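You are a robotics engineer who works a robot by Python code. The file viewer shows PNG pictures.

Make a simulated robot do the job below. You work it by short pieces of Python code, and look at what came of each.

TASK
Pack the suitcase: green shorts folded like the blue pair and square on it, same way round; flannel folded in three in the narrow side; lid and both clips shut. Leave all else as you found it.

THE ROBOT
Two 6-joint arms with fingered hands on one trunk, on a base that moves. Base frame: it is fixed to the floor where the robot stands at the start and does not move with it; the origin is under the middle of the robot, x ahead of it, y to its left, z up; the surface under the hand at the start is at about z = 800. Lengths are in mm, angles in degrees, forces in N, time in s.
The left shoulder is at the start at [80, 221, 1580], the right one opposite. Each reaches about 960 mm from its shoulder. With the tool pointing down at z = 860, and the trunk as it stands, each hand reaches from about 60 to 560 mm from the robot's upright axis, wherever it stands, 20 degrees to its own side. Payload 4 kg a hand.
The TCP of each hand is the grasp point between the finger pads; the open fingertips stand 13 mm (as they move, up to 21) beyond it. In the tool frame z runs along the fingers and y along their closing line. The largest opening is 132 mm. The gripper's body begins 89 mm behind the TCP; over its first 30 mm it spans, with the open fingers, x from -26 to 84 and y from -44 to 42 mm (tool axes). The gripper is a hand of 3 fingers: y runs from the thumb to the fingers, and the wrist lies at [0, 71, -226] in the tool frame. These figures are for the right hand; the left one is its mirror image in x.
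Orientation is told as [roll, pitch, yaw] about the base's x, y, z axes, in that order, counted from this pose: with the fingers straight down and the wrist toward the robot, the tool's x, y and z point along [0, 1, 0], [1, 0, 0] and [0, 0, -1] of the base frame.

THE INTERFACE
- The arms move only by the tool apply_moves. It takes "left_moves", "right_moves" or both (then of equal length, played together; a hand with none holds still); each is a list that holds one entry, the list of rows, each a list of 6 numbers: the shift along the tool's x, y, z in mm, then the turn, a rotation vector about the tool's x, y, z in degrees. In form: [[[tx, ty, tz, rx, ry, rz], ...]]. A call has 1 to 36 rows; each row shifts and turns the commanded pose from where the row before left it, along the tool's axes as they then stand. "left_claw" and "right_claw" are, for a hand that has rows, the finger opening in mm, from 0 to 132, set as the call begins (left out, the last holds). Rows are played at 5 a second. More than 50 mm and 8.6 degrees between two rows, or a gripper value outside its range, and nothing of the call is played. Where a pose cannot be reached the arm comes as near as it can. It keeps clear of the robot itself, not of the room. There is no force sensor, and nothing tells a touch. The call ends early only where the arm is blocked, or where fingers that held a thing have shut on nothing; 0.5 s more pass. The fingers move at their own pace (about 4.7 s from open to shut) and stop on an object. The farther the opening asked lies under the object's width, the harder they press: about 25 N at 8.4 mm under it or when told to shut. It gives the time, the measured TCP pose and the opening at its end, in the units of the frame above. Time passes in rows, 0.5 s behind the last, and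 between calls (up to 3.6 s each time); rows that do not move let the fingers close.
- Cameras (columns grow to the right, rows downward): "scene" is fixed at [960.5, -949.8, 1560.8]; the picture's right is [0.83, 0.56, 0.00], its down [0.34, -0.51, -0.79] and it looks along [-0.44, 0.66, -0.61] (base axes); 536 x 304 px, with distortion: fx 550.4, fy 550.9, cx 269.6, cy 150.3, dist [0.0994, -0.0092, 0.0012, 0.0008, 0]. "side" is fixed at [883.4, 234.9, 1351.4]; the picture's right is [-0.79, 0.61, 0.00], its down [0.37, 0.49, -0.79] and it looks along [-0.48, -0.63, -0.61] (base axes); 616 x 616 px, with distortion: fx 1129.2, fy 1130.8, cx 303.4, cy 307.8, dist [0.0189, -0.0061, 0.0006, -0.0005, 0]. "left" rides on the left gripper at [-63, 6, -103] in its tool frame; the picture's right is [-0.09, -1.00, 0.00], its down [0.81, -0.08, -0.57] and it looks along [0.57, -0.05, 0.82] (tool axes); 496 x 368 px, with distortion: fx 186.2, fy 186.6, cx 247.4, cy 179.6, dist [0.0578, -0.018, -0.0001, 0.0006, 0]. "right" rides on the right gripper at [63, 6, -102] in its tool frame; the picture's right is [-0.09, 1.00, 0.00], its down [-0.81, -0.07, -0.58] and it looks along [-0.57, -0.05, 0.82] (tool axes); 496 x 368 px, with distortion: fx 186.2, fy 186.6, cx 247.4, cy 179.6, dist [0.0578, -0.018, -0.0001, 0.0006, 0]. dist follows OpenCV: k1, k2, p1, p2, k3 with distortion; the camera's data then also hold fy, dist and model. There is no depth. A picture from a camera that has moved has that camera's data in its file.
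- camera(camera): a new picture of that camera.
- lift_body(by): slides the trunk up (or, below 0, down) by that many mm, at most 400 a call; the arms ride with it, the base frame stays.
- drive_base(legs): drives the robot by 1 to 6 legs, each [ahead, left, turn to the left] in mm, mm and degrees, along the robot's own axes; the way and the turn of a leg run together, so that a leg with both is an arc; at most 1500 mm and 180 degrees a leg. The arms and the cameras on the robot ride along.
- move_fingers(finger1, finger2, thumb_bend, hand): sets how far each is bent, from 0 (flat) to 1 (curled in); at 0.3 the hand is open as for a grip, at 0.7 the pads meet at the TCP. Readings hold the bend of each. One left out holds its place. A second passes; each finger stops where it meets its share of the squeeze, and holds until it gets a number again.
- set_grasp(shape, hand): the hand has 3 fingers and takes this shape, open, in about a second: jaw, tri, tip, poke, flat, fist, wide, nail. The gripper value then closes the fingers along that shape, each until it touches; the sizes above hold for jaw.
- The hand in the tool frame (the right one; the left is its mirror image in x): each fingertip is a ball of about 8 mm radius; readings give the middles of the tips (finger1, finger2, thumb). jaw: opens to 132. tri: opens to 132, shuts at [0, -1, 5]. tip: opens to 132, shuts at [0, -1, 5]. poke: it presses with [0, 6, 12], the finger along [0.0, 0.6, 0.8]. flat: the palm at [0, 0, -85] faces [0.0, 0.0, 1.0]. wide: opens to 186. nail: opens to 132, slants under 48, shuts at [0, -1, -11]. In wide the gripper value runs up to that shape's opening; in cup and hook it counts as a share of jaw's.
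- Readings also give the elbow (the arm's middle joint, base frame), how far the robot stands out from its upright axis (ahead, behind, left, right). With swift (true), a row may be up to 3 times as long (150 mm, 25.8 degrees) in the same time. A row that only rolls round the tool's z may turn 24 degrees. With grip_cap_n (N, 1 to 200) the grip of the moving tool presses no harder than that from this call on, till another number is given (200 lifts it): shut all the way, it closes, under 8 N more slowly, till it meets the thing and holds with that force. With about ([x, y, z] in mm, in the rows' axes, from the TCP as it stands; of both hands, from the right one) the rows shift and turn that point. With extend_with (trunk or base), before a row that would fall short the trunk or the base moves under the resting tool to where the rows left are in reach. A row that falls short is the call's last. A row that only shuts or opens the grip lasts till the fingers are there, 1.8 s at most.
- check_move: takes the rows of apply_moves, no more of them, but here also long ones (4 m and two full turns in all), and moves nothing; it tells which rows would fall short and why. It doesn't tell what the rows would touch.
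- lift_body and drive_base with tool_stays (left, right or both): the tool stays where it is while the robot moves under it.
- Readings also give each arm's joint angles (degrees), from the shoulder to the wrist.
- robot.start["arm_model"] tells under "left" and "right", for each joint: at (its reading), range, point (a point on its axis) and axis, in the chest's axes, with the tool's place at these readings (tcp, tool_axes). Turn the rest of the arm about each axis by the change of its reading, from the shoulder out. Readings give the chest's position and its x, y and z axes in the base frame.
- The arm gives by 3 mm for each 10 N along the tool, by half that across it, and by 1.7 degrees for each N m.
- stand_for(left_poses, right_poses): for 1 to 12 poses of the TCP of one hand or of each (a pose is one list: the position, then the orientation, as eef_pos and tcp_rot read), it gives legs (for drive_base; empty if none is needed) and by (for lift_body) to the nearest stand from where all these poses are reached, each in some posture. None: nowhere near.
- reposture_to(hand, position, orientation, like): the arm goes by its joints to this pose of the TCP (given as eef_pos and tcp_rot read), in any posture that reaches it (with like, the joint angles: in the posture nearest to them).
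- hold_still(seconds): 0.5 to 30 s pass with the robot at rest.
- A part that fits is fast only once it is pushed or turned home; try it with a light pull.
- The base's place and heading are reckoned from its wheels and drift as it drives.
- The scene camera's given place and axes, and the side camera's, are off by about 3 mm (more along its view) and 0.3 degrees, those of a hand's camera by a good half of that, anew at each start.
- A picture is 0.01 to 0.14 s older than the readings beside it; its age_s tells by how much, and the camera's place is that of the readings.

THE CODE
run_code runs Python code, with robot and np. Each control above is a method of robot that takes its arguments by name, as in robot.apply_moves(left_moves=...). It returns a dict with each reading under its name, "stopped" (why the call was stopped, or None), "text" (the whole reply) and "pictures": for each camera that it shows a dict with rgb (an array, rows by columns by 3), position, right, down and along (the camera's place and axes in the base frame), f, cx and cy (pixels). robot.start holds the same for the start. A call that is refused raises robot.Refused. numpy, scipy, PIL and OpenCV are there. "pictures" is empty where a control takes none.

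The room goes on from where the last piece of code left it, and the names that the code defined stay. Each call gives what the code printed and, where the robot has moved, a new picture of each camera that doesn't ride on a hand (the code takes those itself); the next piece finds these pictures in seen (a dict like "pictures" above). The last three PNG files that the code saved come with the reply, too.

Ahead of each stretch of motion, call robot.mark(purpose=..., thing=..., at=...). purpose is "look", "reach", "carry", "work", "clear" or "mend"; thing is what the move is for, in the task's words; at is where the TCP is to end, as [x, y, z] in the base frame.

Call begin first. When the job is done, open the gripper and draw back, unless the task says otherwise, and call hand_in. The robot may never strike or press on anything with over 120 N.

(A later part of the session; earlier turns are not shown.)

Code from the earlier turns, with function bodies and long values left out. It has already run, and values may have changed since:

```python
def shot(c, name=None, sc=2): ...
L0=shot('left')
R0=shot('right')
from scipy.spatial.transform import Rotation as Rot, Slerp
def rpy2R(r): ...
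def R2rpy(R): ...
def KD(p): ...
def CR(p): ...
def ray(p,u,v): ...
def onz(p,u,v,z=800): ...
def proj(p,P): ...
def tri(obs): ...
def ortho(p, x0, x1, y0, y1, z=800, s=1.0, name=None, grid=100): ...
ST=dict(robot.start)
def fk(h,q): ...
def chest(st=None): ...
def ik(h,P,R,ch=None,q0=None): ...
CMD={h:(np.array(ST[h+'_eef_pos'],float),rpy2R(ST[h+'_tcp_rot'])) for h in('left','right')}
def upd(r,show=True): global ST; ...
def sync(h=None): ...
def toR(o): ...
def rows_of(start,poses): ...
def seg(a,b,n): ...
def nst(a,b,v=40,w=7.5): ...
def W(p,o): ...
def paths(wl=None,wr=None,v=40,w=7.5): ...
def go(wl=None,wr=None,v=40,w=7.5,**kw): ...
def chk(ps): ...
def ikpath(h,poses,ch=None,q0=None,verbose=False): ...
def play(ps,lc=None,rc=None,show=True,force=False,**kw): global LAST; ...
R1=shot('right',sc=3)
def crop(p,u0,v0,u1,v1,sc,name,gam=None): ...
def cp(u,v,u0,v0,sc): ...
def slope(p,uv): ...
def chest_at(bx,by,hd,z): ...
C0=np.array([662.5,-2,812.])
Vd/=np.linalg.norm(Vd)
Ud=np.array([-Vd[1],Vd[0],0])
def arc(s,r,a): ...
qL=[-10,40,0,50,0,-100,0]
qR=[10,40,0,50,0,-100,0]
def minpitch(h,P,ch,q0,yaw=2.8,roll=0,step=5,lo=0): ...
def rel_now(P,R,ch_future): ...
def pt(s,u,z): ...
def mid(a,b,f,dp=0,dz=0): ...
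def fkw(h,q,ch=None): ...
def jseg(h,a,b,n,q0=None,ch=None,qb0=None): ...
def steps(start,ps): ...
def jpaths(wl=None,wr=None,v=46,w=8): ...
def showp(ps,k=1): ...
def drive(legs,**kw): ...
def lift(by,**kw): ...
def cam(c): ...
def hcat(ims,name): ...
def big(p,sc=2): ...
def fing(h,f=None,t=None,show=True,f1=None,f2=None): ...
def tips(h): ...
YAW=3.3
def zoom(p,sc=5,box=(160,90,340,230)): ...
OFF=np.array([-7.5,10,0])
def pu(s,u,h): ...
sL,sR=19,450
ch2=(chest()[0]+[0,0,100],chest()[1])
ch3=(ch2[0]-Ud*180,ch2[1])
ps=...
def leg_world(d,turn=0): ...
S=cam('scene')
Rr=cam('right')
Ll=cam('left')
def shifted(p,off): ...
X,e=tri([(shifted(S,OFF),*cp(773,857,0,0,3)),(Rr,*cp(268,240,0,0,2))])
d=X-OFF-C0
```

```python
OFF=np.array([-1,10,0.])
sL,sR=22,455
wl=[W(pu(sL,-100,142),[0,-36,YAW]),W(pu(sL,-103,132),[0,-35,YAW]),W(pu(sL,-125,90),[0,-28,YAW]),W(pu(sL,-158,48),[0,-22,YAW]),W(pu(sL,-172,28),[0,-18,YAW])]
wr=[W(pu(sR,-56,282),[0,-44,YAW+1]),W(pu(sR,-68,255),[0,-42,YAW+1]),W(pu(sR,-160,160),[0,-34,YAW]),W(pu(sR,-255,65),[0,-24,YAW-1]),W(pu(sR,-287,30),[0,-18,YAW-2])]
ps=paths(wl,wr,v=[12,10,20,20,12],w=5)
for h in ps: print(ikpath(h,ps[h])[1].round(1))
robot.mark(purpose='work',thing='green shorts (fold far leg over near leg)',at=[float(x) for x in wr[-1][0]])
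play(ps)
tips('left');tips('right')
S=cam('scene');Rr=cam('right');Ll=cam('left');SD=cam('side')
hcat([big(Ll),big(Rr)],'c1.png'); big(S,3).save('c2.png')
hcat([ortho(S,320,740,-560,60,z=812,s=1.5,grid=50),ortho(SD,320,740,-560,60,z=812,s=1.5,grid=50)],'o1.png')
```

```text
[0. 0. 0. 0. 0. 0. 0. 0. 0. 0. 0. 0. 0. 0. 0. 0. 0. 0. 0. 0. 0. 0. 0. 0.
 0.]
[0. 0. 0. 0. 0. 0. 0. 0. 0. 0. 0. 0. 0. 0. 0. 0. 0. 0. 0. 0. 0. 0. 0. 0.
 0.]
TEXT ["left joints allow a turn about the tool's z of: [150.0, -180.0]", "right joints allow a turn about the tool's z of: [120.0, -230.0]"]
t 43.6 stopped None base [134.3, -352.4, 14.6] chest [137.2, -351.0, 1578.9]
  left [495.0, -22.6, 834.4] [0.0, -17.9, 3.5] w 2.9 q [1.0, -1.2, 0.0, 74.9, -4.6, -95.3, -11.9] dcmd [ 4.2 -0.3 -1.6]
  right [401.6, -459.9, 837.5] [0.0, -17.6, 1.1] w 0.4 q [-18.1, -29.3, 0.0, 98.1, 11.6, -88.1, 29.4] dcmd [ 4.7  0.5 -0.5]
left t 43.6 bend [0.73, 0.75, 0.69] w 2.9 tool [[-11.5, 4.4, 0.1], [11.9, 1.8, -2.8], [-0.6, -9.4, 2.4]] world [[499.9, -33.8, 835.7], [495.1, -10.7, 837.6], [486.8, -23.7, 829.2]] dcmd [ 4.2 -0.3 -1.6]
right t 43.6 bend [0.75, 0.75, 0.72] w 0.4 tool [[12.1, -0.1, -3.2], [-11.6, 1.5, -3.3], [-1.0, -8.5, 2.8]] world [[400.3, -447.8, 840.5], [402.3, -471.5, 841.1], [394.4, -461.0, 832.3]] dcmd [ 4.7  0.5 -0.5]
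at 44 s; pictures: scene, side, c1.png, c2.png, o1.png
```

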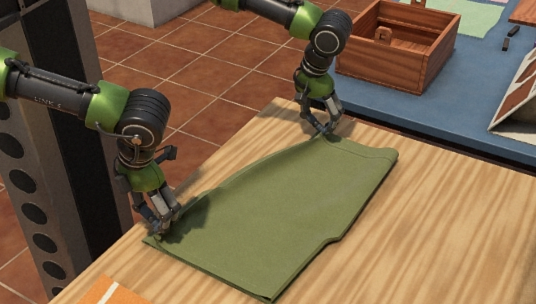

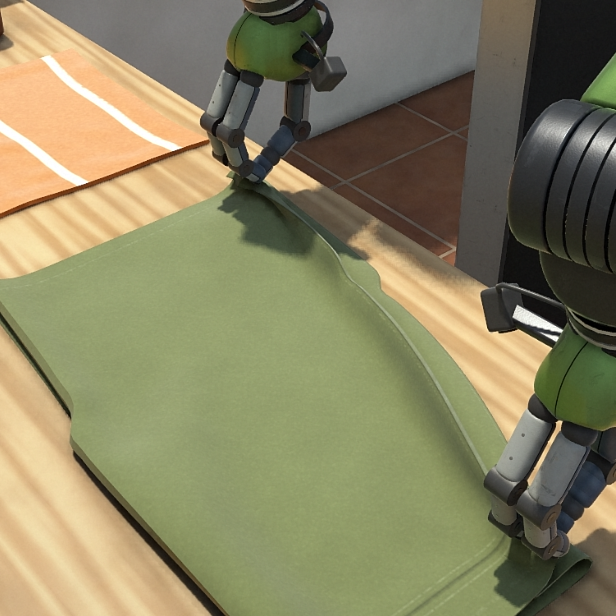

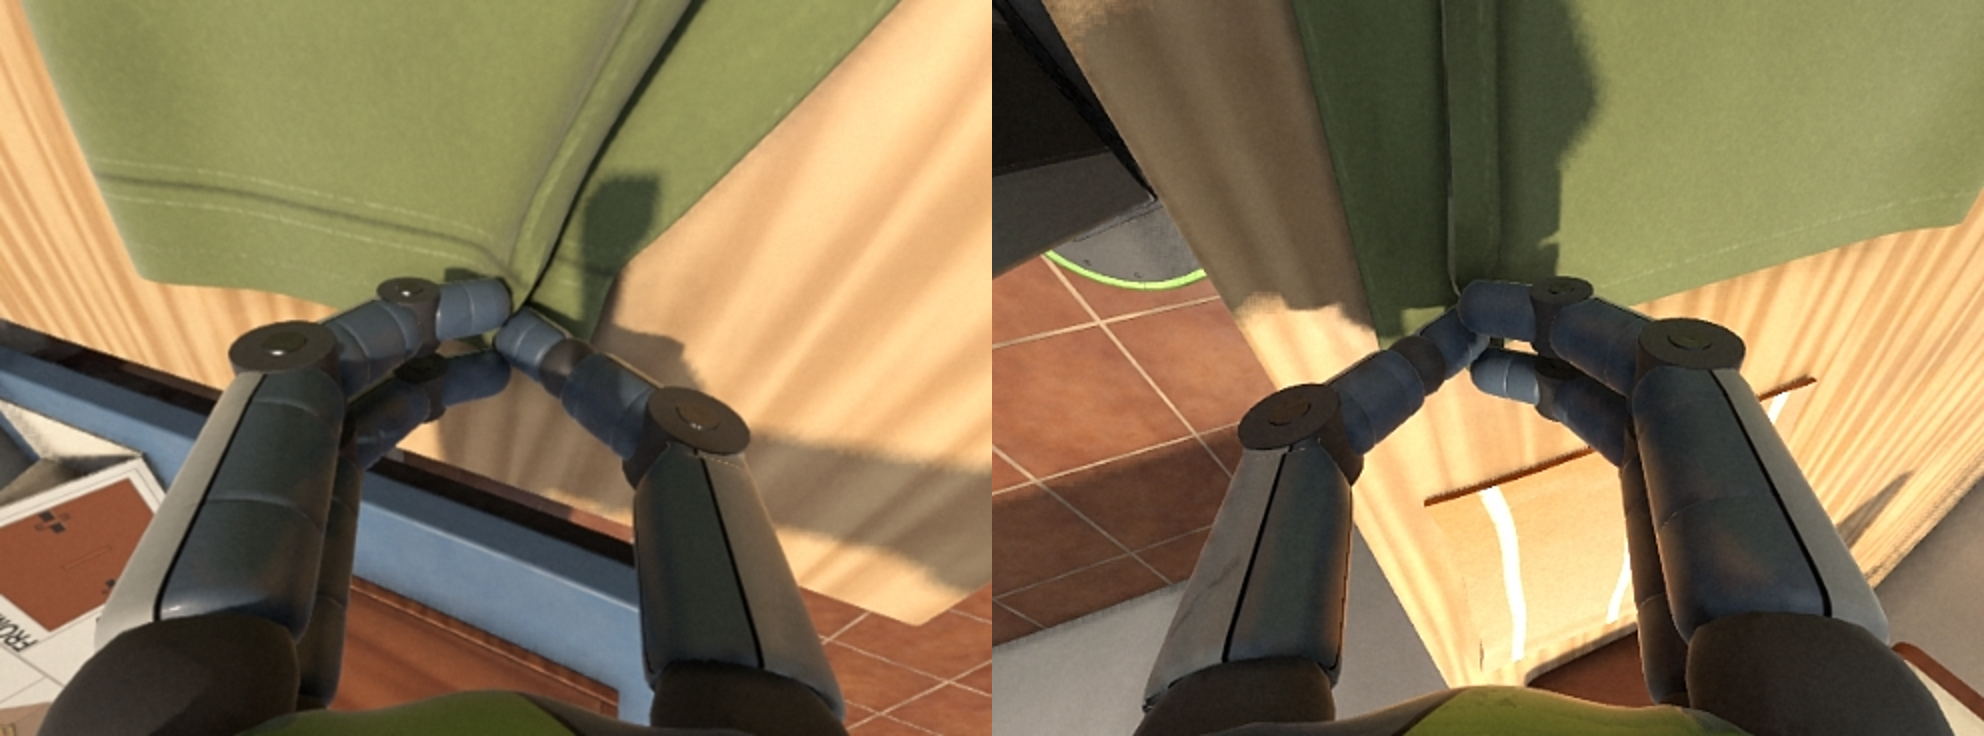

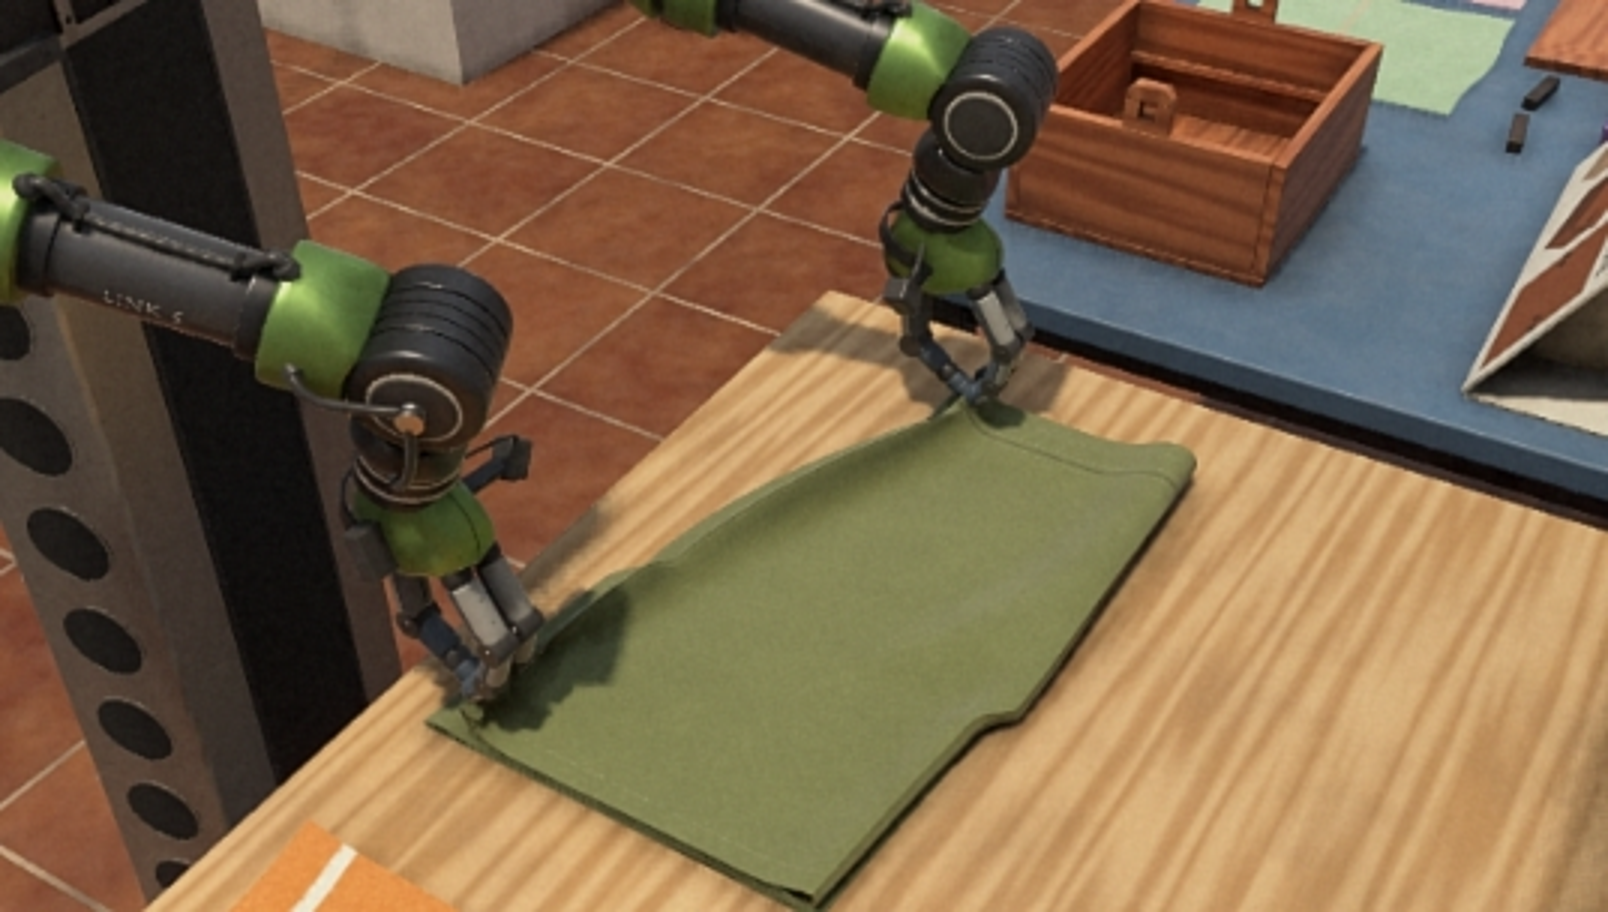

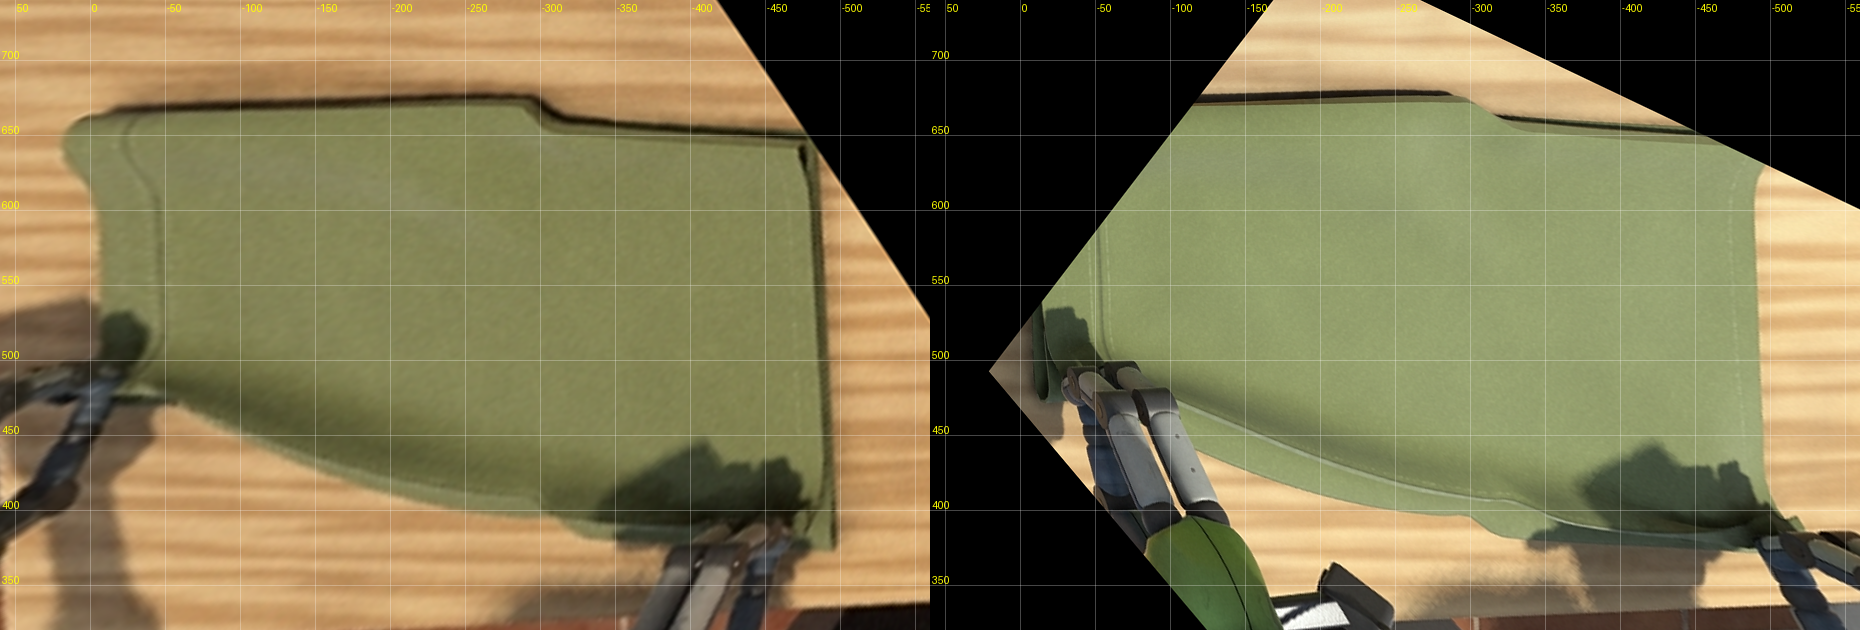

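```python
go([W([479,-21.5,828],[0,-16,YAW])],[W([385,-461,826],[0,-16,YAW-2])],v=6)
robot.mark(purpose='clear',thing='green shorts',at=[450,-20,900])
fing('left',0.58,0.64); fing('right',0.58,0.64)
hcat([big(cam('left')),big(cam('right'))],'c2.png')
go([W([468,-21,845],[0,-16,YAW]),W([462,-15,890],[0,-16,YAW])],[W([374,-461,845],[0,-16,YAW-2]),W([372,-455,890],[0,-16,YAW-2])],v=[12,25])
S=cam('scene');Rr=cam('right');Ll=cam('left');SD=cam('side')
hcat([big(Ll),big(Rr)],'c1.png')
hcat([ortho(S,320,740,-560,60,z=812,s=1.5,grid=50),ortho(SD,320,740,-560,60,z=812,s=1.5,grid=50)],'o1.png')
```

```text
TEXT ["left joints allow a turn about the tool's z of: [150.0, -180.0]", "right joints allow a turn about the tool's z of: [120.0, -230.0]"]
t 44.8 stopped None base [134.3, -352.4, 14.6] chest [137.2, -351.0, 1578.9]
  left [484.0, -21.7, 826.7] [0.0, -15.8, 3.4] w 2.9 q [1.3, -0.9, 0.0, 73.3, -5.2, -95.9, -12.1] dcmd [ 5.  -0.2 -1.3]
  right [389.8, -460.6, 825.4] [-0.1, -15.6, 1.1] w 0.4 q [-18.8, -28.8, 0.0, 95.5, 12.7, -87.7, 29.7] dcmd [ 4.8  0.4 -0.6]
left t 45.9 bend [0.57, 0.57, 0.64] w 34.0 tool [[-11.5, 29.9, 4.8], [11.8, 28.6, 5.5], [0.0, -18.9, 3.9]] world [[514.4, -31.6, 829.6], [512.0, -8.4, 828.6], [466.6, -22.9, 817.2]] dcmd [ 4.7 -0.4 -1.9]
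right t 46.9 bend [0.57, 0.57, 0.64] w 34.6 tool [[11.4, 29.0, 5.5], [-11.9, 29.7, 5.8], [-0.4, -18.7, 4.2]] world [[418.7, -448.5, 827.9], [419.9, -471.8, 827.8], [372.6, -461.2, 816.3]] dcmd [ 4.5  0.5 -0.6]
TEXT ["left joints allow a turn about the tool's z of: [140.0, -180.0]", "right joints allow a turn about the tool's z of: [100.0, -230.0]"]
t 48.3 stopped None base [134.3, -352.4, 14.6] chest [136.6, -351.2, 1578.9]
  left [466.5, -15.7, 888.4] [0.0, -15.9, 3.4] w 34.4 q [3.1, -6.4, 0.0, 89.8, -6.1, -106.7, -15.1] dcmd [ 4.5 -0.7 -1.6]
  right [376.1, -455.1, 889.6] [-0.1, -15.6, 1.1] w 34.6 q [-23.6, -33.9, 0.0, 109.8, 14.5, -95.5, 36.2] dcmd [ 4.1 -0.1 -0.4]
at 48 s; pictures: scene, side, c2.png, c1.png, o1.png
```

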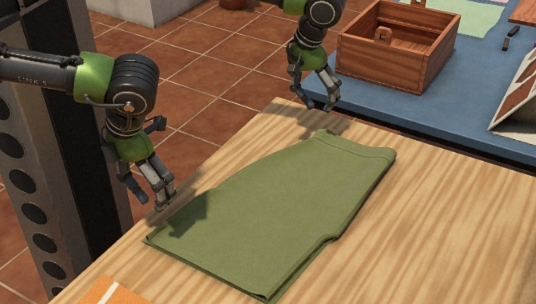

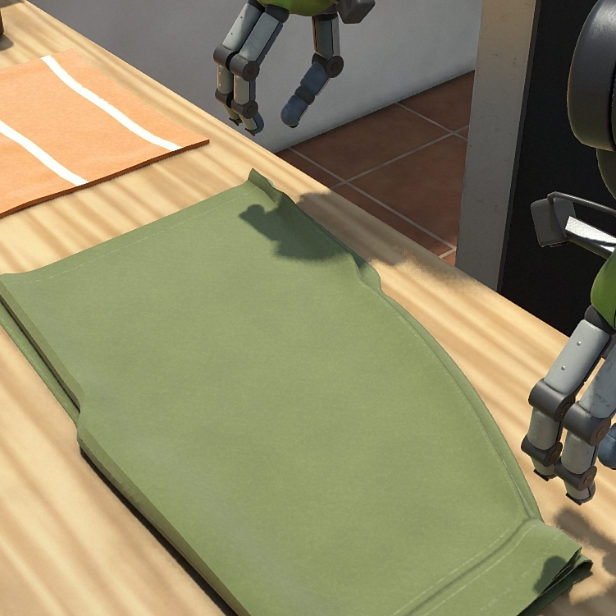

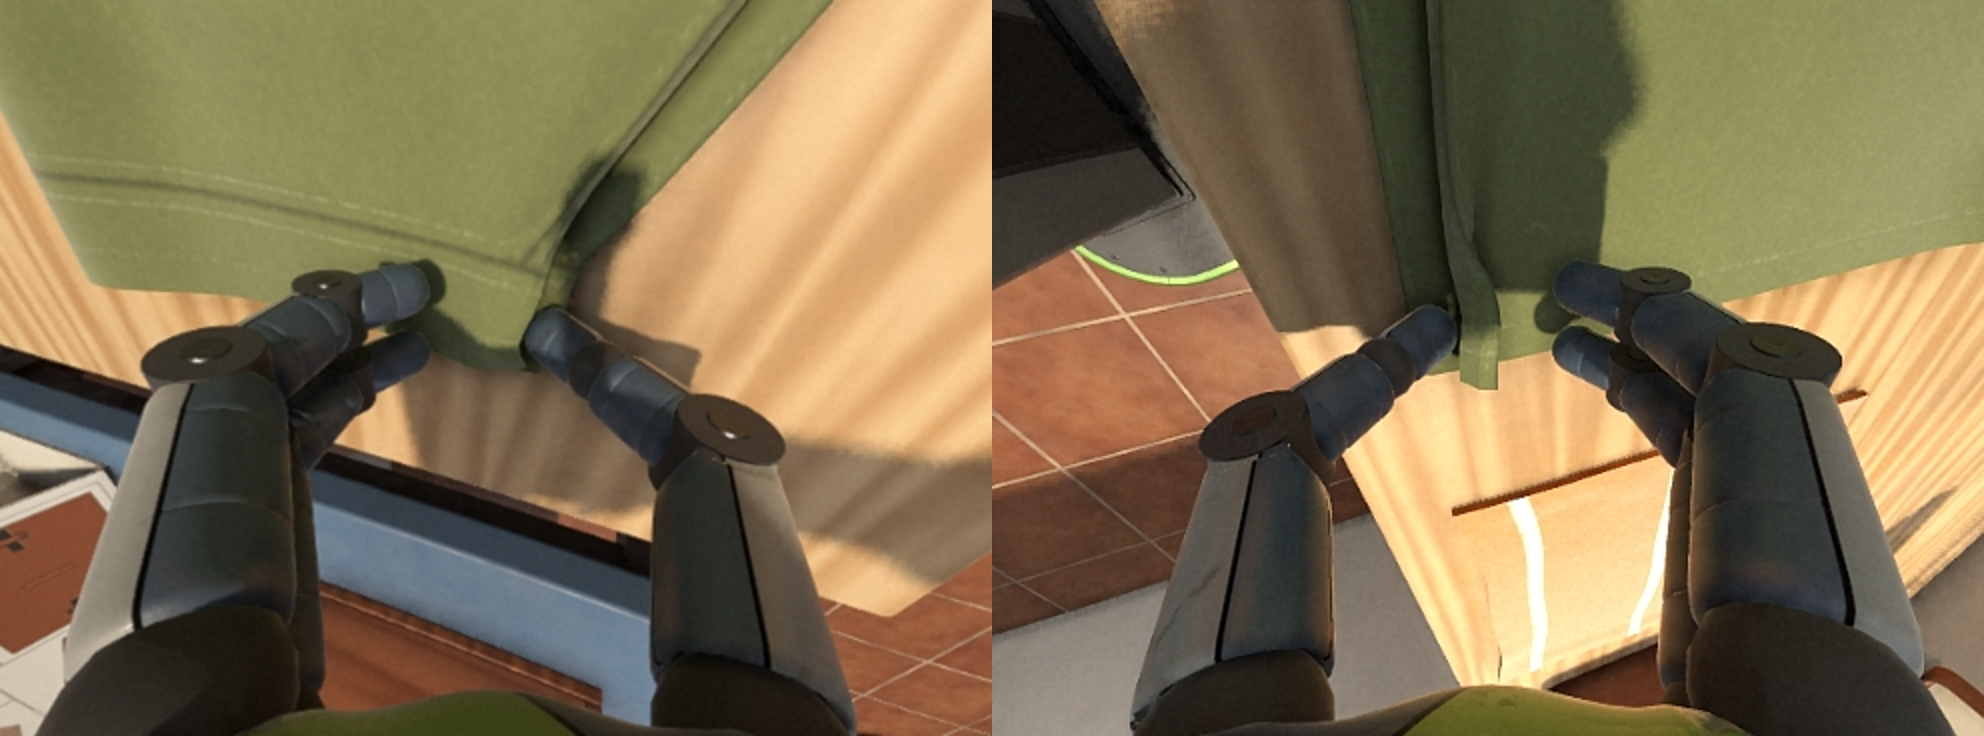

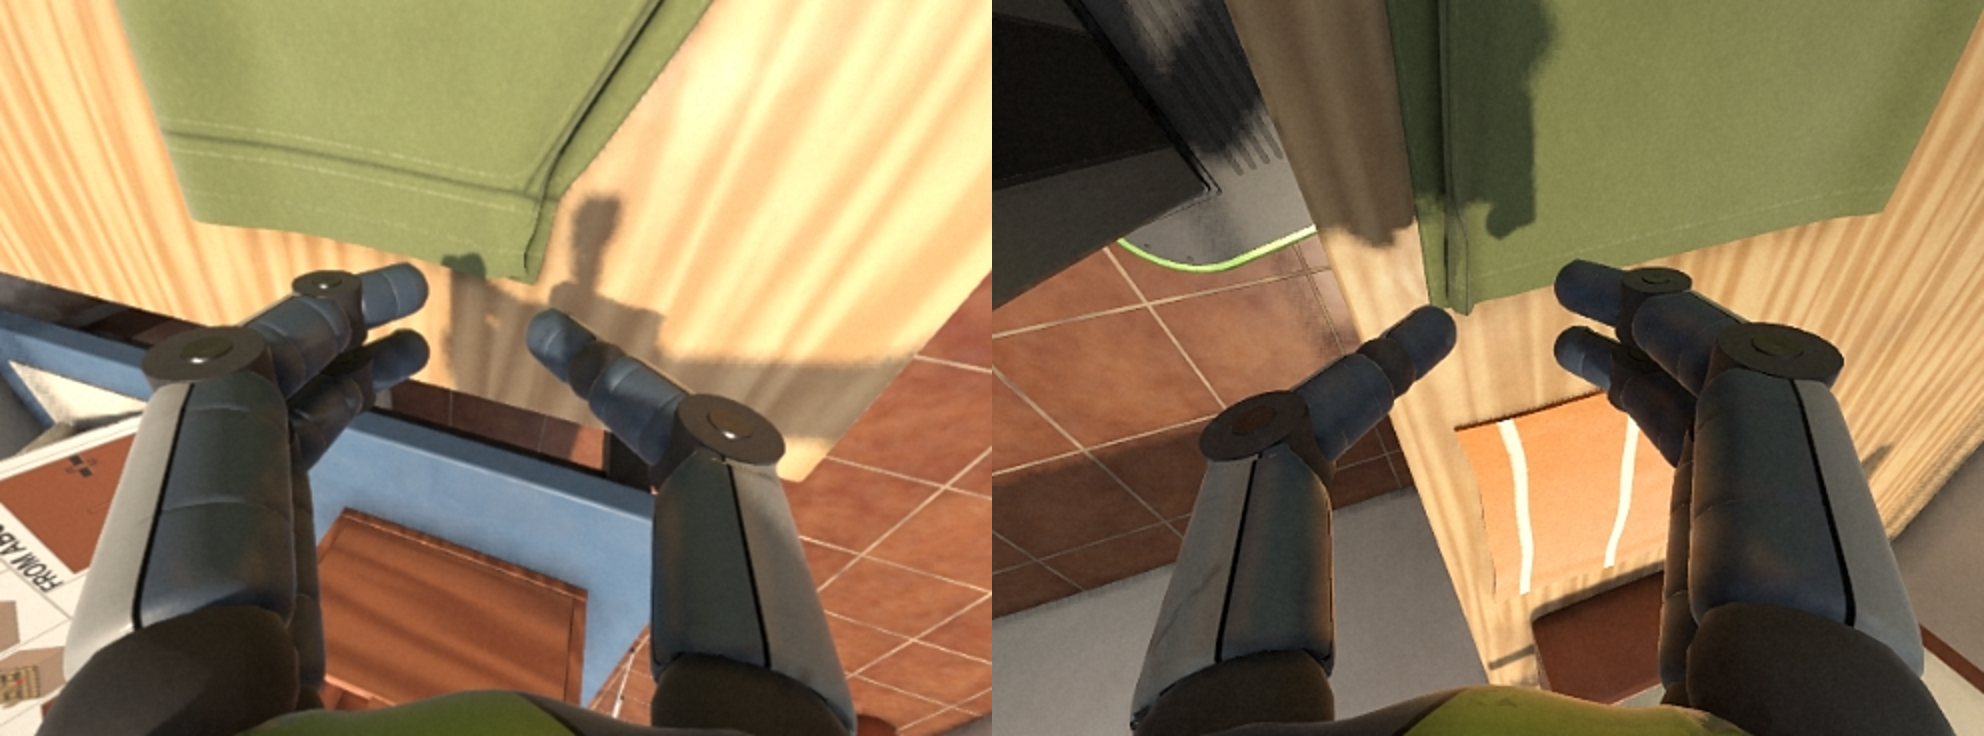

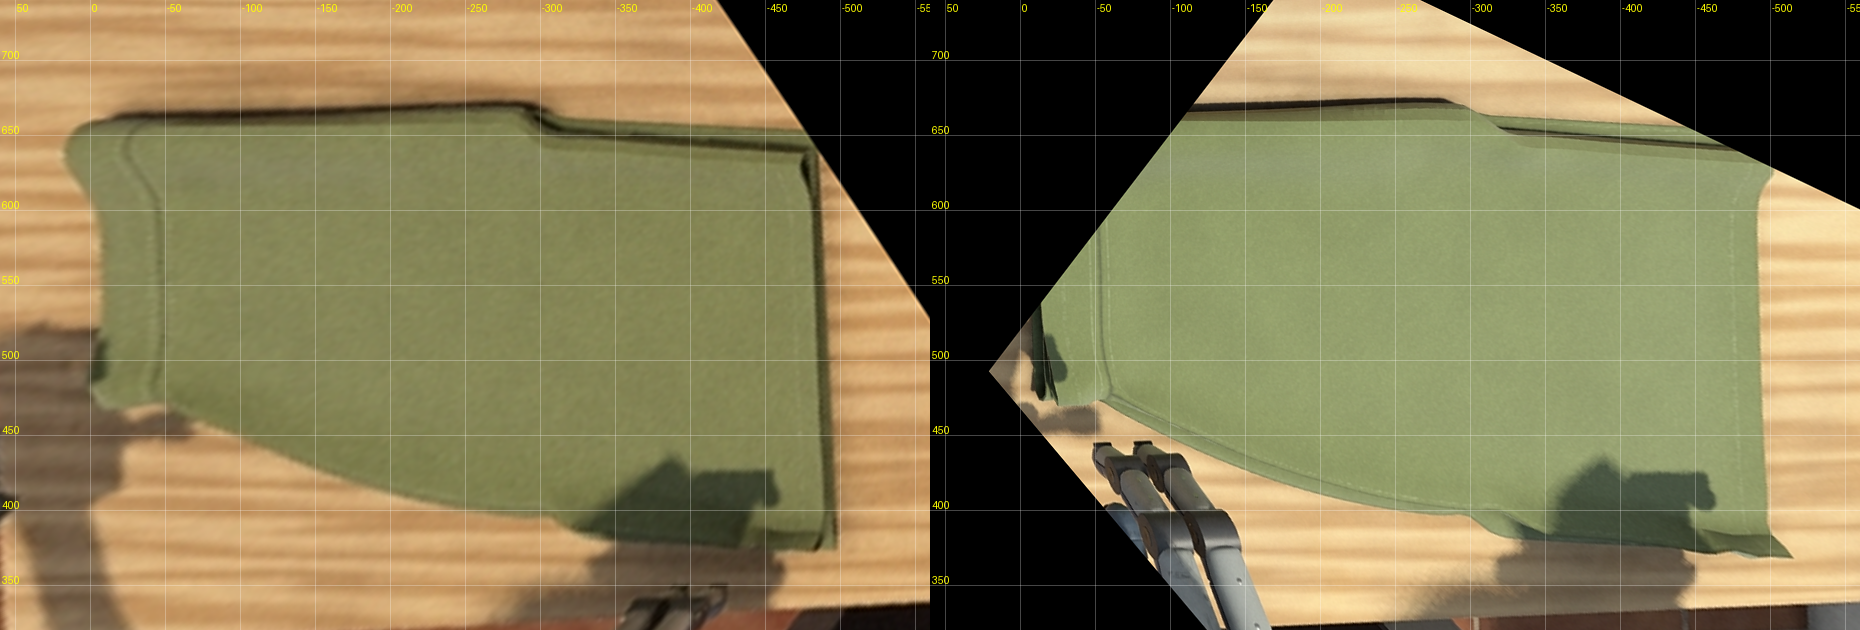

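```python
def O(yaw,fx=0,fy=0):
    # fx: fingers lean toward +x, fy: toward +y
    return Rot.from_euler('y',-fx,degrees=True).as_matrix()@Rot.from_euler('x',fy,degrees=True).as_matrix()@rpy2R([0,0,yaw])
def toolray(h,p,u,v,xpl):
    R=rpy2R(ST[h+'_tcp_rot']);P=np.array(ST[h+'_eef_pos']); o,d=ray(p,u,v); o=R.T@(o-P); d=R.T@d
    return o+d*(xpl-o[0])/d[0]
for nm,uv,x in[('thumb.64',(1255-992,428),11),('thumb.72',(1290-992,415),11),('thumb.77',(316,412),11),('thumb.5',(1185-992,452),11),('thumb.3',(196,452),11),('fing.57',(1778-992,348),23),('fing.75',(1693-992,344),23),('fing.47',(846,358),23)]:
    print(nm,toolray('right',Rr,*cp(*uv,0,0,2),x).round())
crop(SD,440,480,616,616,6,'c1.png')
ortho(Ll,430,700,-100,80,z=815,s=4,grid=20,name='o1.png')
YW=2.8
def ptn(s,u,h): return pt(s,u,808+h)+OFF
ch=chest()
for nm,h,u,yw,q0 in(('L','left',-26,90+YW,[0,20,0,60,40,-80,90]),('R','right',-176,-90+YW,[-30,0,0,80,-40,-60,90])):
    for s,hh in[(17,5),(17,50),(80,140),(180,215),(272,235),(370,185),(470,80),(528,15)]:
        o=[]
        for fx in(0,10,20,30):
            q,e=ik(h,ptn(s,u,hh),O(yw,fx),ch,q0)
            if e<.5: o=(fx,q.round()); break
        print(nm,s,hh,o)
```

```text
thumb.64 [ 11. -46. -47.]
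thumb.72 [ 11. -40. -44.]
thumb.77 [ 11. -36. -43.]
thumb.5 [ 11. -57. -52.]
thumb.3 [ 11. -56. -52.]
fing.57 [ 23.  52. -49.]
fing.75 [ 23.  40. -46.]
fing.47 [ 23.  58. -53.]
L 17 5 (20, array([  9.,  22.,   0.,  34.,  50., -66.,  36.]))
L 17 50 (0, array([  6.,  31.,   0.,  30.,  39., -79.,  59.]))
L 80 140 (0, array([ -1.,  19.,   0.,  67.,  39., -93.,  79.]))
L 180 215 (0, array([-13.,  17.,   0.,  83.,  40., -96.,  97.]))
L 272 235 (0, array([-24.,  19.,   0.,  83.,  39., -92., 107.]))
L 370 185 (0, array([-34.,  23.,   0.,  68.,  38., -77., 108.]))
L 470 80 (10, array([-46.,  36.,   0.,  28.,  46., -41.,  91.]))
L 528 15 []
R 17 5 []
R 17 50 (0, array([-49.,  30.,   0.,  32.,  37., -32., 125.]))
R 80 140 (0, array([-45.,  12.,   0.,  77.,  25., -56., 139.]))
R 180 215 (0, array([-37.,  -1.,   0., 105.,  26., -73., 138.]))
R 272 235 (0, array([-26., -10.,   0., 117.,  31., -81., 130.]))
R 370 185 (0, array([ -8., -18.,   0., 116.,  37., -83., 111.]))
R 470 80 (0, array([ 14., -19.,   0.,  98.,  40., -83.,  82.]))
R 528 15 (0, array([ 27., -14.,   0.,  83.,  39., -83.,  65.]))
at 48 s; pictures: c1.png, o1.png
```

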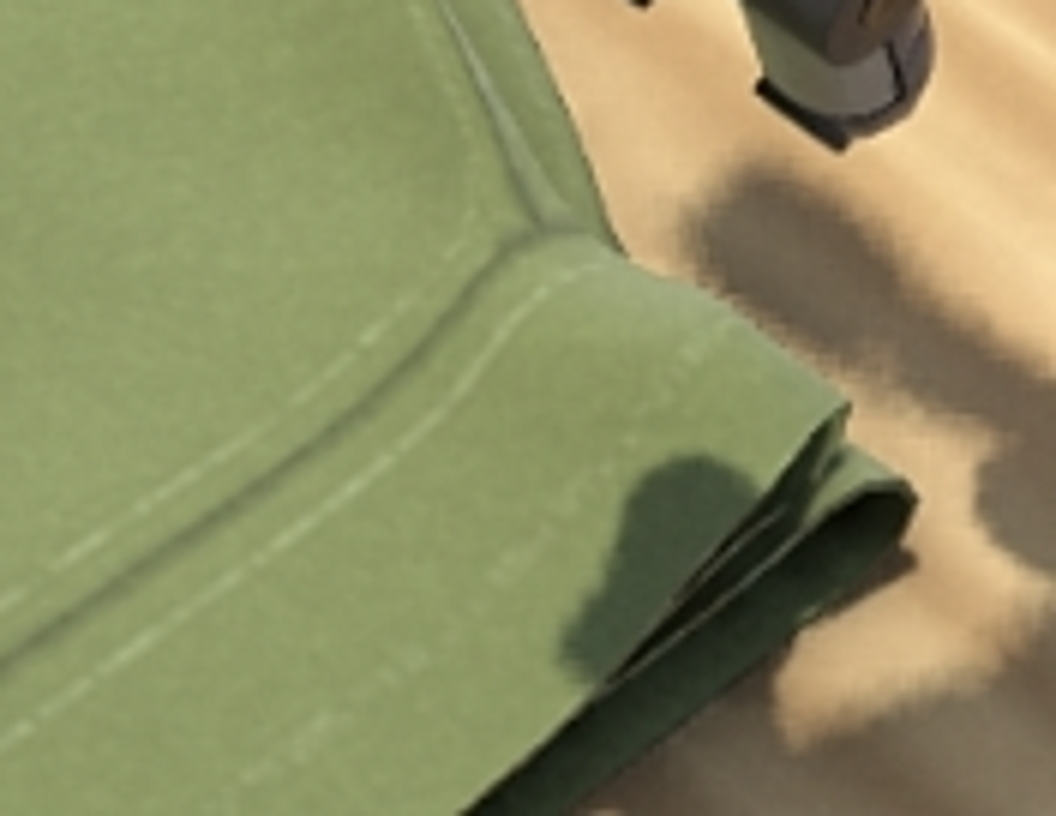

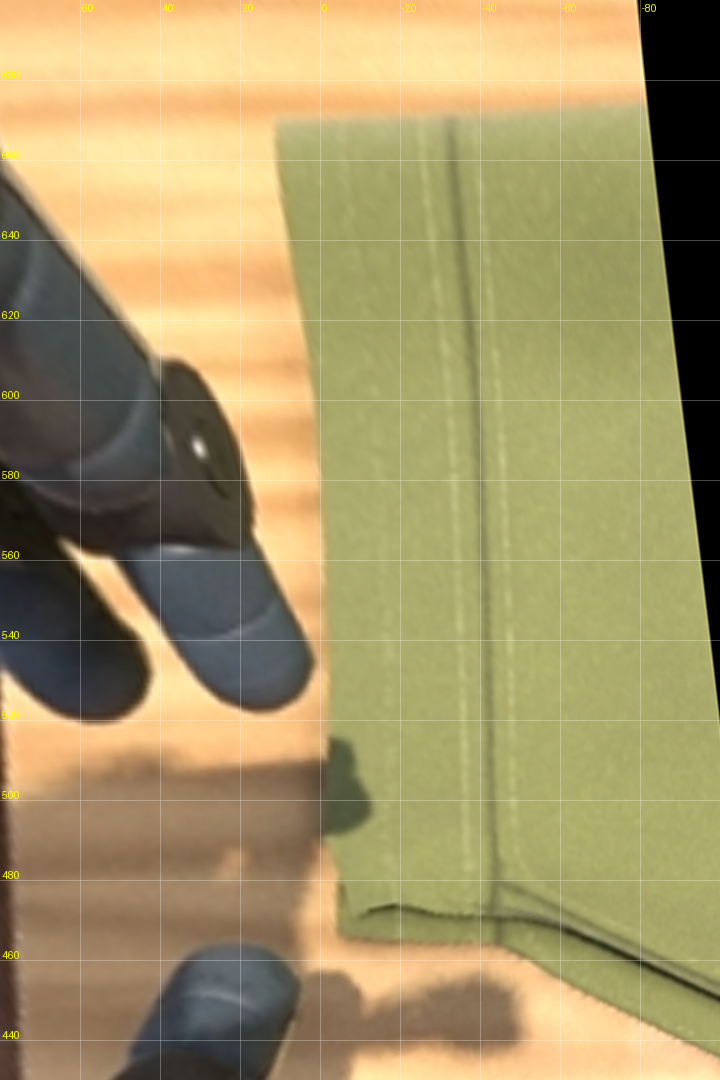

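```python
def caps(h,q,ch):
    c,Rc=ch; p,R,pts=fk(h,q); P=c+Rc@p; R=Rc@R; J=[c+Rc@x for x in pts]; m=1 if h=='right' else -1
    T=lambda x,y,z:P+R@np.array([m*x,y,z])
    return [('up',J[1],J[3],50),('fore',J[3],J[5],48),('wr',J[5],J[6],50),('body',J[6],T(0,0,-105),45),('cam',T(68,6,-100),T(75,6,-140),22),('box',T(-38,-25,-80),T(-38,-25,-120),15),
            ('f',T(0,28,-90),T(0,50,-48),24),('f2',T(0,50,-48),T(0,20,0),22),('t',T(0,-28,-90),T(0,-50,-48),13),('t2',T(0,-50,-48),T(0,-20,0),11)]
def sd(a,b,c,d):
    t=np.linspace(0,1,14)[:,None]; A=a+(b-a)*t;B=c+(d-c)*t
    return np.linalg.norm(A[:,None]-B[None],axis=2).min()
def clear(ql,qr,ch):
    return min((round(sd(a,b,c,d)-r-s),n,m) for n,a,b,r in caps('left',ql,ch) for m,c,d,s in caps('right',qr,ch))
def ikm(h,P,R,ch,q0):
    best=None
    for q in (q0,[0,20,0,60,40,-80,90],[0,20,0,60,-40,-80,-90],[-30,0,0,80,30,-50,130],[0,20,0,60,0,-100,0]):
        r=ik(h,P,R,ch,q)
        if r[1]<.5: return r
        if best is None or r[1]<best[1]: best=r
    return best
for cz in(1530,1500):
    ch=(np.array([*chest()[0][:2],cz]),chest()[1]); print(cz)
    ql=[0,20,0,60,40,-80,90];qr=[-49,30,0,32,37,-32,125]
    for s,hh in[(17,5),(17,50),(80,140),(180,215),(272,235),(370,185),(470,80),(528,15)]:
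        ql,el=ikm('left',ptn(s,-26,hh),O(90+YW),ch,ql); qr,er=ikm('right',ptn(s,-176,hh),O(-90+YW,0,-8),ch,qr)
        print(s,hh,ql.round(),round(el,1),qr.round(),round(er,1),clear(ql,qr,ch))
    for hh in(10,100,300):
        ql,el=ikm('left',ptn(290,-35,hh),O(-90+YW,0,-8),ch,[0,20,0,60,-40,-80,-90]); qr,er=ikm('right',ptn(290,-255,hh),O(-90+YW,0,-8),ch,[-49,30,0,32,37,-32,125])
        print('lift',hh,ql.round(),round(el,1),qr.round(),round(er,1),clear(ql,qr,ch))
```

```text
1530
17 5 [  6.  30.   0.  33.  38. -80.  60.] 0.0 [-51.  42.   0.  12.  31. -29. 128.] 1.7 (8, 'body', 'cam')
17 50 [  6.  24.   0.  51.  38. -90.  68.] 0.0 [-51.  30.   0.  44.  20. -47. 142.] 0.0 (-17, 'fore', 'wr')
80 140 [  -1.   18.    0.   76.   40. -100.   85.] 0.0 [-47.  16.   0.  81.  17. -69. 147.] 0.0 (-31, 'fore', 'wr')
180 215 [ -13.   18.    0.   89.   41. -102.  102.] 0.0 [-40.   5.   0. 108.  20. -87. 145.] 0.0 (-19, 'fore', 'wr')
272 235 [-24.  20.   0.  90.  39. -98. 111.] 0.0 [-30.  -4.   0. 121.  24. -94. 139.] 0.0 (5, 'fore', 'wr')
370 185 [-34.  23.   0.  76.  37. -83. 113.] 0.0 [-15. -15.   0. 123.  29. -92. 122.] 0.0 (7, 'body', 'cam')
470 80 [-44.  38.   0.  34.  41. -56. 103.] 0.0 [  7. -20.   0. 109.  32. -87.  94.] 0.0 (7, 'body', 'cam')
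528 15 [-49.  45.   0.  12.  52. -39.  90.] 46.3 [ 20. -18.   0.  96.  32. -85.  77.] 0.0 (-24, 'body', 'cam')
lift 10 [-37.  36.   0.  26. -29. -79. -54.] 0.0 [-39. -15.   0.  93.  25. -55. 131.] 0.0 (26, 'cam', 'cam')
lift 100 [-37.  25.   0.  60. -29. -99. -66.] 0.0 [-38. -18.   0. 111.  22. -69. 137.] 0.0 (4, 'fore', 'wr')
lift 300 [-36.  26.   0.  87. 146. 115.  97.] 58.1 [ -38.  -10.    0.  139.   21. -103.  150.] 0.0 (-41, 'fore', 'cam')
1500
17 5 [  6.  26.   0.  46.  38. -87.  65.] 0.0 [-51.  32.   0.  38.  22. -43. 140.] 0.0 (-10, 'fore', 'wr')
17 50 [  6.  22.   0.  60.  38. -95.  72.] 0.0 [-51.  27.   0.  53.  18. -53. 145.] 0.0 (-28, 'fore', 'wr')
80 140 [  -1.   18.    0.   81.   41. -104.   88.] 0.0 [-47.  16.   0.  86.  17. -74. 149.] 0.0 (-38, 'fore', 'wr')
180 215 [ -13.   19.    0.   93.   42. -106.  105.] 0.0 [-40.   6.   0. 111.  20. -91. 147.] 0.0 (-22, 'fore', 'wr')
272 235 [ -24.   21.    0.   93.   40. -101.  114.] 0.0 [-30.  -2.   0. 125.  24. -99. 141.] 0.0 (4, 'fore', 'wr')
370 185 [-34.  24.   0.  80.  37. -87. 116.] 0.0 [-15. -14.   0. 127.  29. -97. 124.] 0.0 (7, 'body', 'cam')
470 80 [-44.  34.   0.  45.  38. -62. 109.] 0.0 [  7. -21.   0. 114.  32. -91.  97.] 0.0 (7, 'body', 'cam')
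528 15 [-49.  47.   0.  12.  50. -41.  93.] 29.7 [ 20. -19.   0. 102.  32. -89.  80.] 0.0 (-14, 'body', 'cam')
lift 10 [-37.  30.   0.  42. -28. -88. -59.] 0.0 [-39. -17.   0. 100.  23. -60. 133.] 0.0 (26, 'cam', 'cam')
lift 100 [ -37.   24.    0.   66.  -29. -104.  -69.] 0.0 [-38. -18.   0. 116.  21. -73. 139.] 0.0 (-5, 'fore', 'wr')
lift 300 [-36.  26.   0.  90. 145. 115.  94.] 75.6 [ -38.   -6.    0.  142.   21. -109.  152.] 0.0 (-44, 'fore', 'cam')
at 48 s; pictures: none, as the robot has not moved
```

```python
ortho(Rr,-250,450,-750,0,z=265,s=1.2,grid=50,name='o1.png')
def sim(stand,cz,seq,ql,qr):
    ch=chest_at(*stand,cz); out=[]
    for (Pl,Ol),(Pr,Or) in seq:
        ql,el=ikm('left',Pl,Ol,ch,ql); qr,er=ikm('right',Pr,Or,ch,qr)
        out.append((round(el),round(er),int(clear(ql,qr,ch)[0])))
    return out
SS=[(17,5),(80,140),(180,215),(272,235),(370,185),(470,80),(528,15)]
print('left near, right far')
for stand in[(134,-352,14.6),(200,-352,14.6),(200,-420,25)]:
  for cz in(1530,1480):
    seq=[((ptn(s,-176,hh),O(90+YW)),(ptn(s,-26,hh),O(-90+YW))) for s,hh in SS]
    print(stand,cz,sim(stand,cz,seq,[0,0,0,80,40,-80,90],[-30,30,0,40,30,-60,120]))
print('left far, right near')
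for stand in[(60,-200,-15),(100,-230,-15),(20,-100,-20),(120,-270,0)]:
  for cz in(1480,1400):
    seq=[((ptn(s,-26,hh),O(90+YW)),(ptn(s,-176,hh),O(-90+YW))) for s,hh in SS]
    print(stand,cz,sim(stand,cz,seq,[0,20,0,60,40,-80,90],[-30,0,0,80,30,-60,120]))
print('lift at fold')
for stand in[(134,-352,14.6),(134,-300,-15),(100,-230,-15),(100,-230,-35),(20,-100,-30)]:
  for cz in(1500,1400,1330):
    seq=[((ptn(290,-35,hh),O(-90+YW,0,-10)),(ptn(290,-255,hh),O(-90+YW,0,-10))) for hh in(10,60,120)]
    print(stand,cz,sim(stand,cz,seq,[0,20,0,60,-40,-80,-90],[-30,0,0,80,30,-60,120]))
```

```text
left near, right far
(134, -352, 14.6) 1530 [(0, 46, -23), (0, 0, 7), (0, 0, 7), (0, 0, 7), (0, 0, 7), (0, 0, 7), (0, 0, 7)]
(134, -352, 14.6) 1480 [(0, 18, -8), (0, 0, 7), (0, 0, 7), (0, 0, 7), (0, 0, 7), (0, 0, 7), (0, 0, 7)]
(200, -352, 14.6) 1530 [(0, 20, -8), (0, 0, 7), (0, 0, 7), (0, 0, 7), (0, 0, 7), (0, 0, 7), (0, 0, 7)]
(200, -352, 14.6) 1480 [(0, 0, 7), (3, 0, 8), (0, 0, 7), (0, 0, 7), (0, 0, 7), (0, 0, 7), (0, 0, 5)]
(200, -420, 25) 1530 [(0, 32, -14), (0, 0, 7), (0, 0, 7), (0, 0, 7), (0, 0, 7), (0, 0, 7), (0, 0, 7)]
(200, -420, 25) 1480 [(0, 3, 4), (25, 0, 9), (21, 0, 13), (0, 0, 7), (0, 0, 7), (0, 0, 7), (0, 0, 7)]
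left far, right near
(60, -200, -15) 1480 [(0, 0, 7), (0, 0, 7), (0, 0, 7), (0, 0, 7), (0, 0, 7), (0, 0, 7), (45, 0, -25)]
(60, -200, -15) 1400 [(0, 0, -2), (0, 0, -3), (0, 0, 7), (0, 10, 7), (0, 20, 8), (0, 0, 7), (8, 0, 0)]
(100, -230, -15) 1480 [(0, 0, 7), (0, 0, -4), (0, 0, 7), (0, 0, 7), (0, 0, 7), (0, 0, 7), (9, 0, -1)]
(100, -230, -15) 1400 [(0, 0, -15), (0, 0, -20), (0, 0, 7), (0, 4, 7), (0, 14, 9), (0, 0, 7), (0, 0, 7)]
(20, -100, -20) 1480 [(0, 0, 7), (0, 0, 7), (0, 0, 7), (0, 0, 7), (0, 0, 7), (42, 0, -24), (105, 0, 0)]
(20, -100, -20) 1400 [(0, 0, 7), (0, 0, 7), (0, 0, 7), (0, 34, 5), (0, 40, 4), (11, 5, -5), (69, 0, -9)]
(120, -270, 0) 1480 [(0, 0, 7), (0, 0, -6), (0, 0, 7), (0, 0, 7), (0, 0, 7), (0, 0, 7), (22, 0, -12)]
(120, -270, 0) 1400 [(0, 0, -14), (0, 0, -20), (0, 0, 5), (0, 0, 7), (0, 6, 9), (0, 0, 7), (0, 0, 7)]
lift at fold
(134, -352, 14.6) 1500 [(0, 0, 22), (0, 0, 3), (0, 0, -15)]
(134, -352, 14.6) 1400 [(0, 0, -12), (0, 0, -26), (27, 0, -34)]
(134, -352, 14.6) 1330 [(2, 0, -31), (33, 0, -33), (70, 0, -44)]
(134, -300, -15) 1500 [(0, 0, 25), (0, 0, 13), (2, 0, -2)]
(134, -300, -15) 1400 [(0, 0, 0), (28, 0, -7), (64, 0, -19)]
(134, -300, -15) 1330 [(40, 0, -7), (70, 0, -20), (106, 0, -16)]
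(100, -230, -15) 1500 [(0, 0, 26), (0, 0, 26), (0, 0, 20)]
(100, -230, -15) 1400 [(0, 0, 22), (26, 0, 14), (64, 0, -4)]
(100, -230, -15) 1330 [(39, 0, 7), (70, 0, -6), (107, 9, -4)]
(100, -230, -35) 1500 [(0, 0, 26), (0, 0, 22), (10, 0, 8)]
(100, -230, -35) 1400 [(4, 0, 10), (36, 0, 4), (72, 0, -10)]
(100, -230, -35) 1330 [(48, 0, -3), (78, 0, -10), (113, 8, -7)]
(20, -100, -30) 1500 [(6, 0, 22), (0, 0, 26), (0, 0, 26)]
(20, -100, -30) 1400 [(0, 0, 26), (4, 0, 28), (44, 0, 20)]
(20, -100, -30) 1330 [(17, 0, 35), (51, 2, 17), (89, 38, 8)]
at 48 s; pictures: o1.png
```

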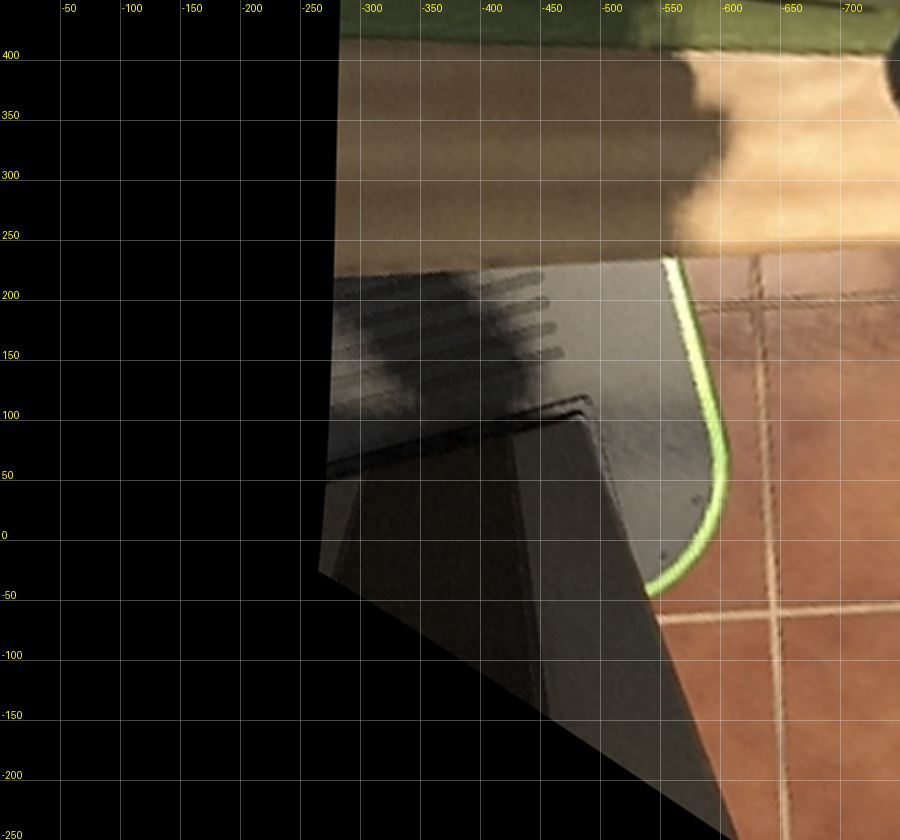

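```python
def goto_base(x,y,hd):
    b=ST['robot x, y, heading']; return leg_world([x-b[0],y-b[1]],hd-b[2])
robot.mark(purpose='reach',thing='green shorts (waistband corners)',at=[637,-5,815])
drive([goto_base(95,-240,-16)])
OL=O(90+YW,0,-8); OR=O(-90+YW,5,-8)
tl=W(ptn(8,-26,165),OL); tr=W(ptn(10,-180,165),OR)
ps=jpaths([tl],[tr]); showp(ps,3)
ql,el=ikpath('left',ps['left']);qr,er=ikpath('right',ps['right'])
print([clear(a,b,chest())[0] for a,b in zip(ql,qr)],ql[-1].round(),qr[-1].round())
r=chk(ps)
```

```text
t 50.4 stopped None base [96.1, -245.1, -15.9] chest [96.9, -243.5, 1578.9]
  left [551.4, -121.2, 888.7] [0.1, -15.8, -27.2] w 34.4 q [3.2, -6.4, 0.0, 89.8, -6.2, -106.8, -15.1] dcmd [0. 0. 0.]
  right [250.1, -454.0, 889.1] [0.0, -15.6, -29.5] w 34.6 q [-23.6, -33.9, 0.0, 109.7, 14.5, -95.5, 36.2] dcmd [0. 0. 0.]
['stands out: [460.0, 290.0, 300.0, 360.0]']
left 16
   [ 564. -116.  892.] [ -1. -17. -19.]
   [594. -94. 903.] [ -4. -18.   6.]
   [615. -68. 915.] [ -7. -16.  30.]
   [628. -42. 929.] [-8. -9. 52.]
   [633. -19. 948.] [-6. -1. 73.]
   [636.  -1. 973.] [ 0.  8. 93.]
right 16
   [ 280. -449.  881.] [ -0. -18. -33.]
   [ 363. -412.  868.] [  1. -22. -44.]
   [ 432. -345.  871.] [  4. -23. -56.]
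   [ 479. -251.  890.] [  7. -21. -68.]
   [ 497. -137.  923.] [  7. -16. -79.]
   [482. -11. 973.] [  5.  -8. -88.]
[245, 230, 217, 203, 191, 178, 165, 143, 121, 99, 77, 57, 32, 14, 2, -28] [  36.    7.    0.   85.   47. -105.   80.] [-66.  29.   0.  56.  21. -60. 130.]
right hand would fall short: row 16 (row 16: the arm would meet the other arm; short by 39.0 mm and 3.0 degrees; the last pose is in reach with the trunk moved by -50.0 mm; with extend_with the robot looks for a place from which the rows are in reach)
left fingertips at the last pose, as now bent (base frame): [[647.0, 28.0, 964.0], [623.0, 27.0, 964.0], [637.0, -19.0, 971.0]]
right fingertips at the last pose, as now bent (base frame): [[495.0, -38.0, 972.0], [472.0, -39.0, 969.0], [482.0, 9.0, 965.0]]
at 50 s; pictures: scene, side
```

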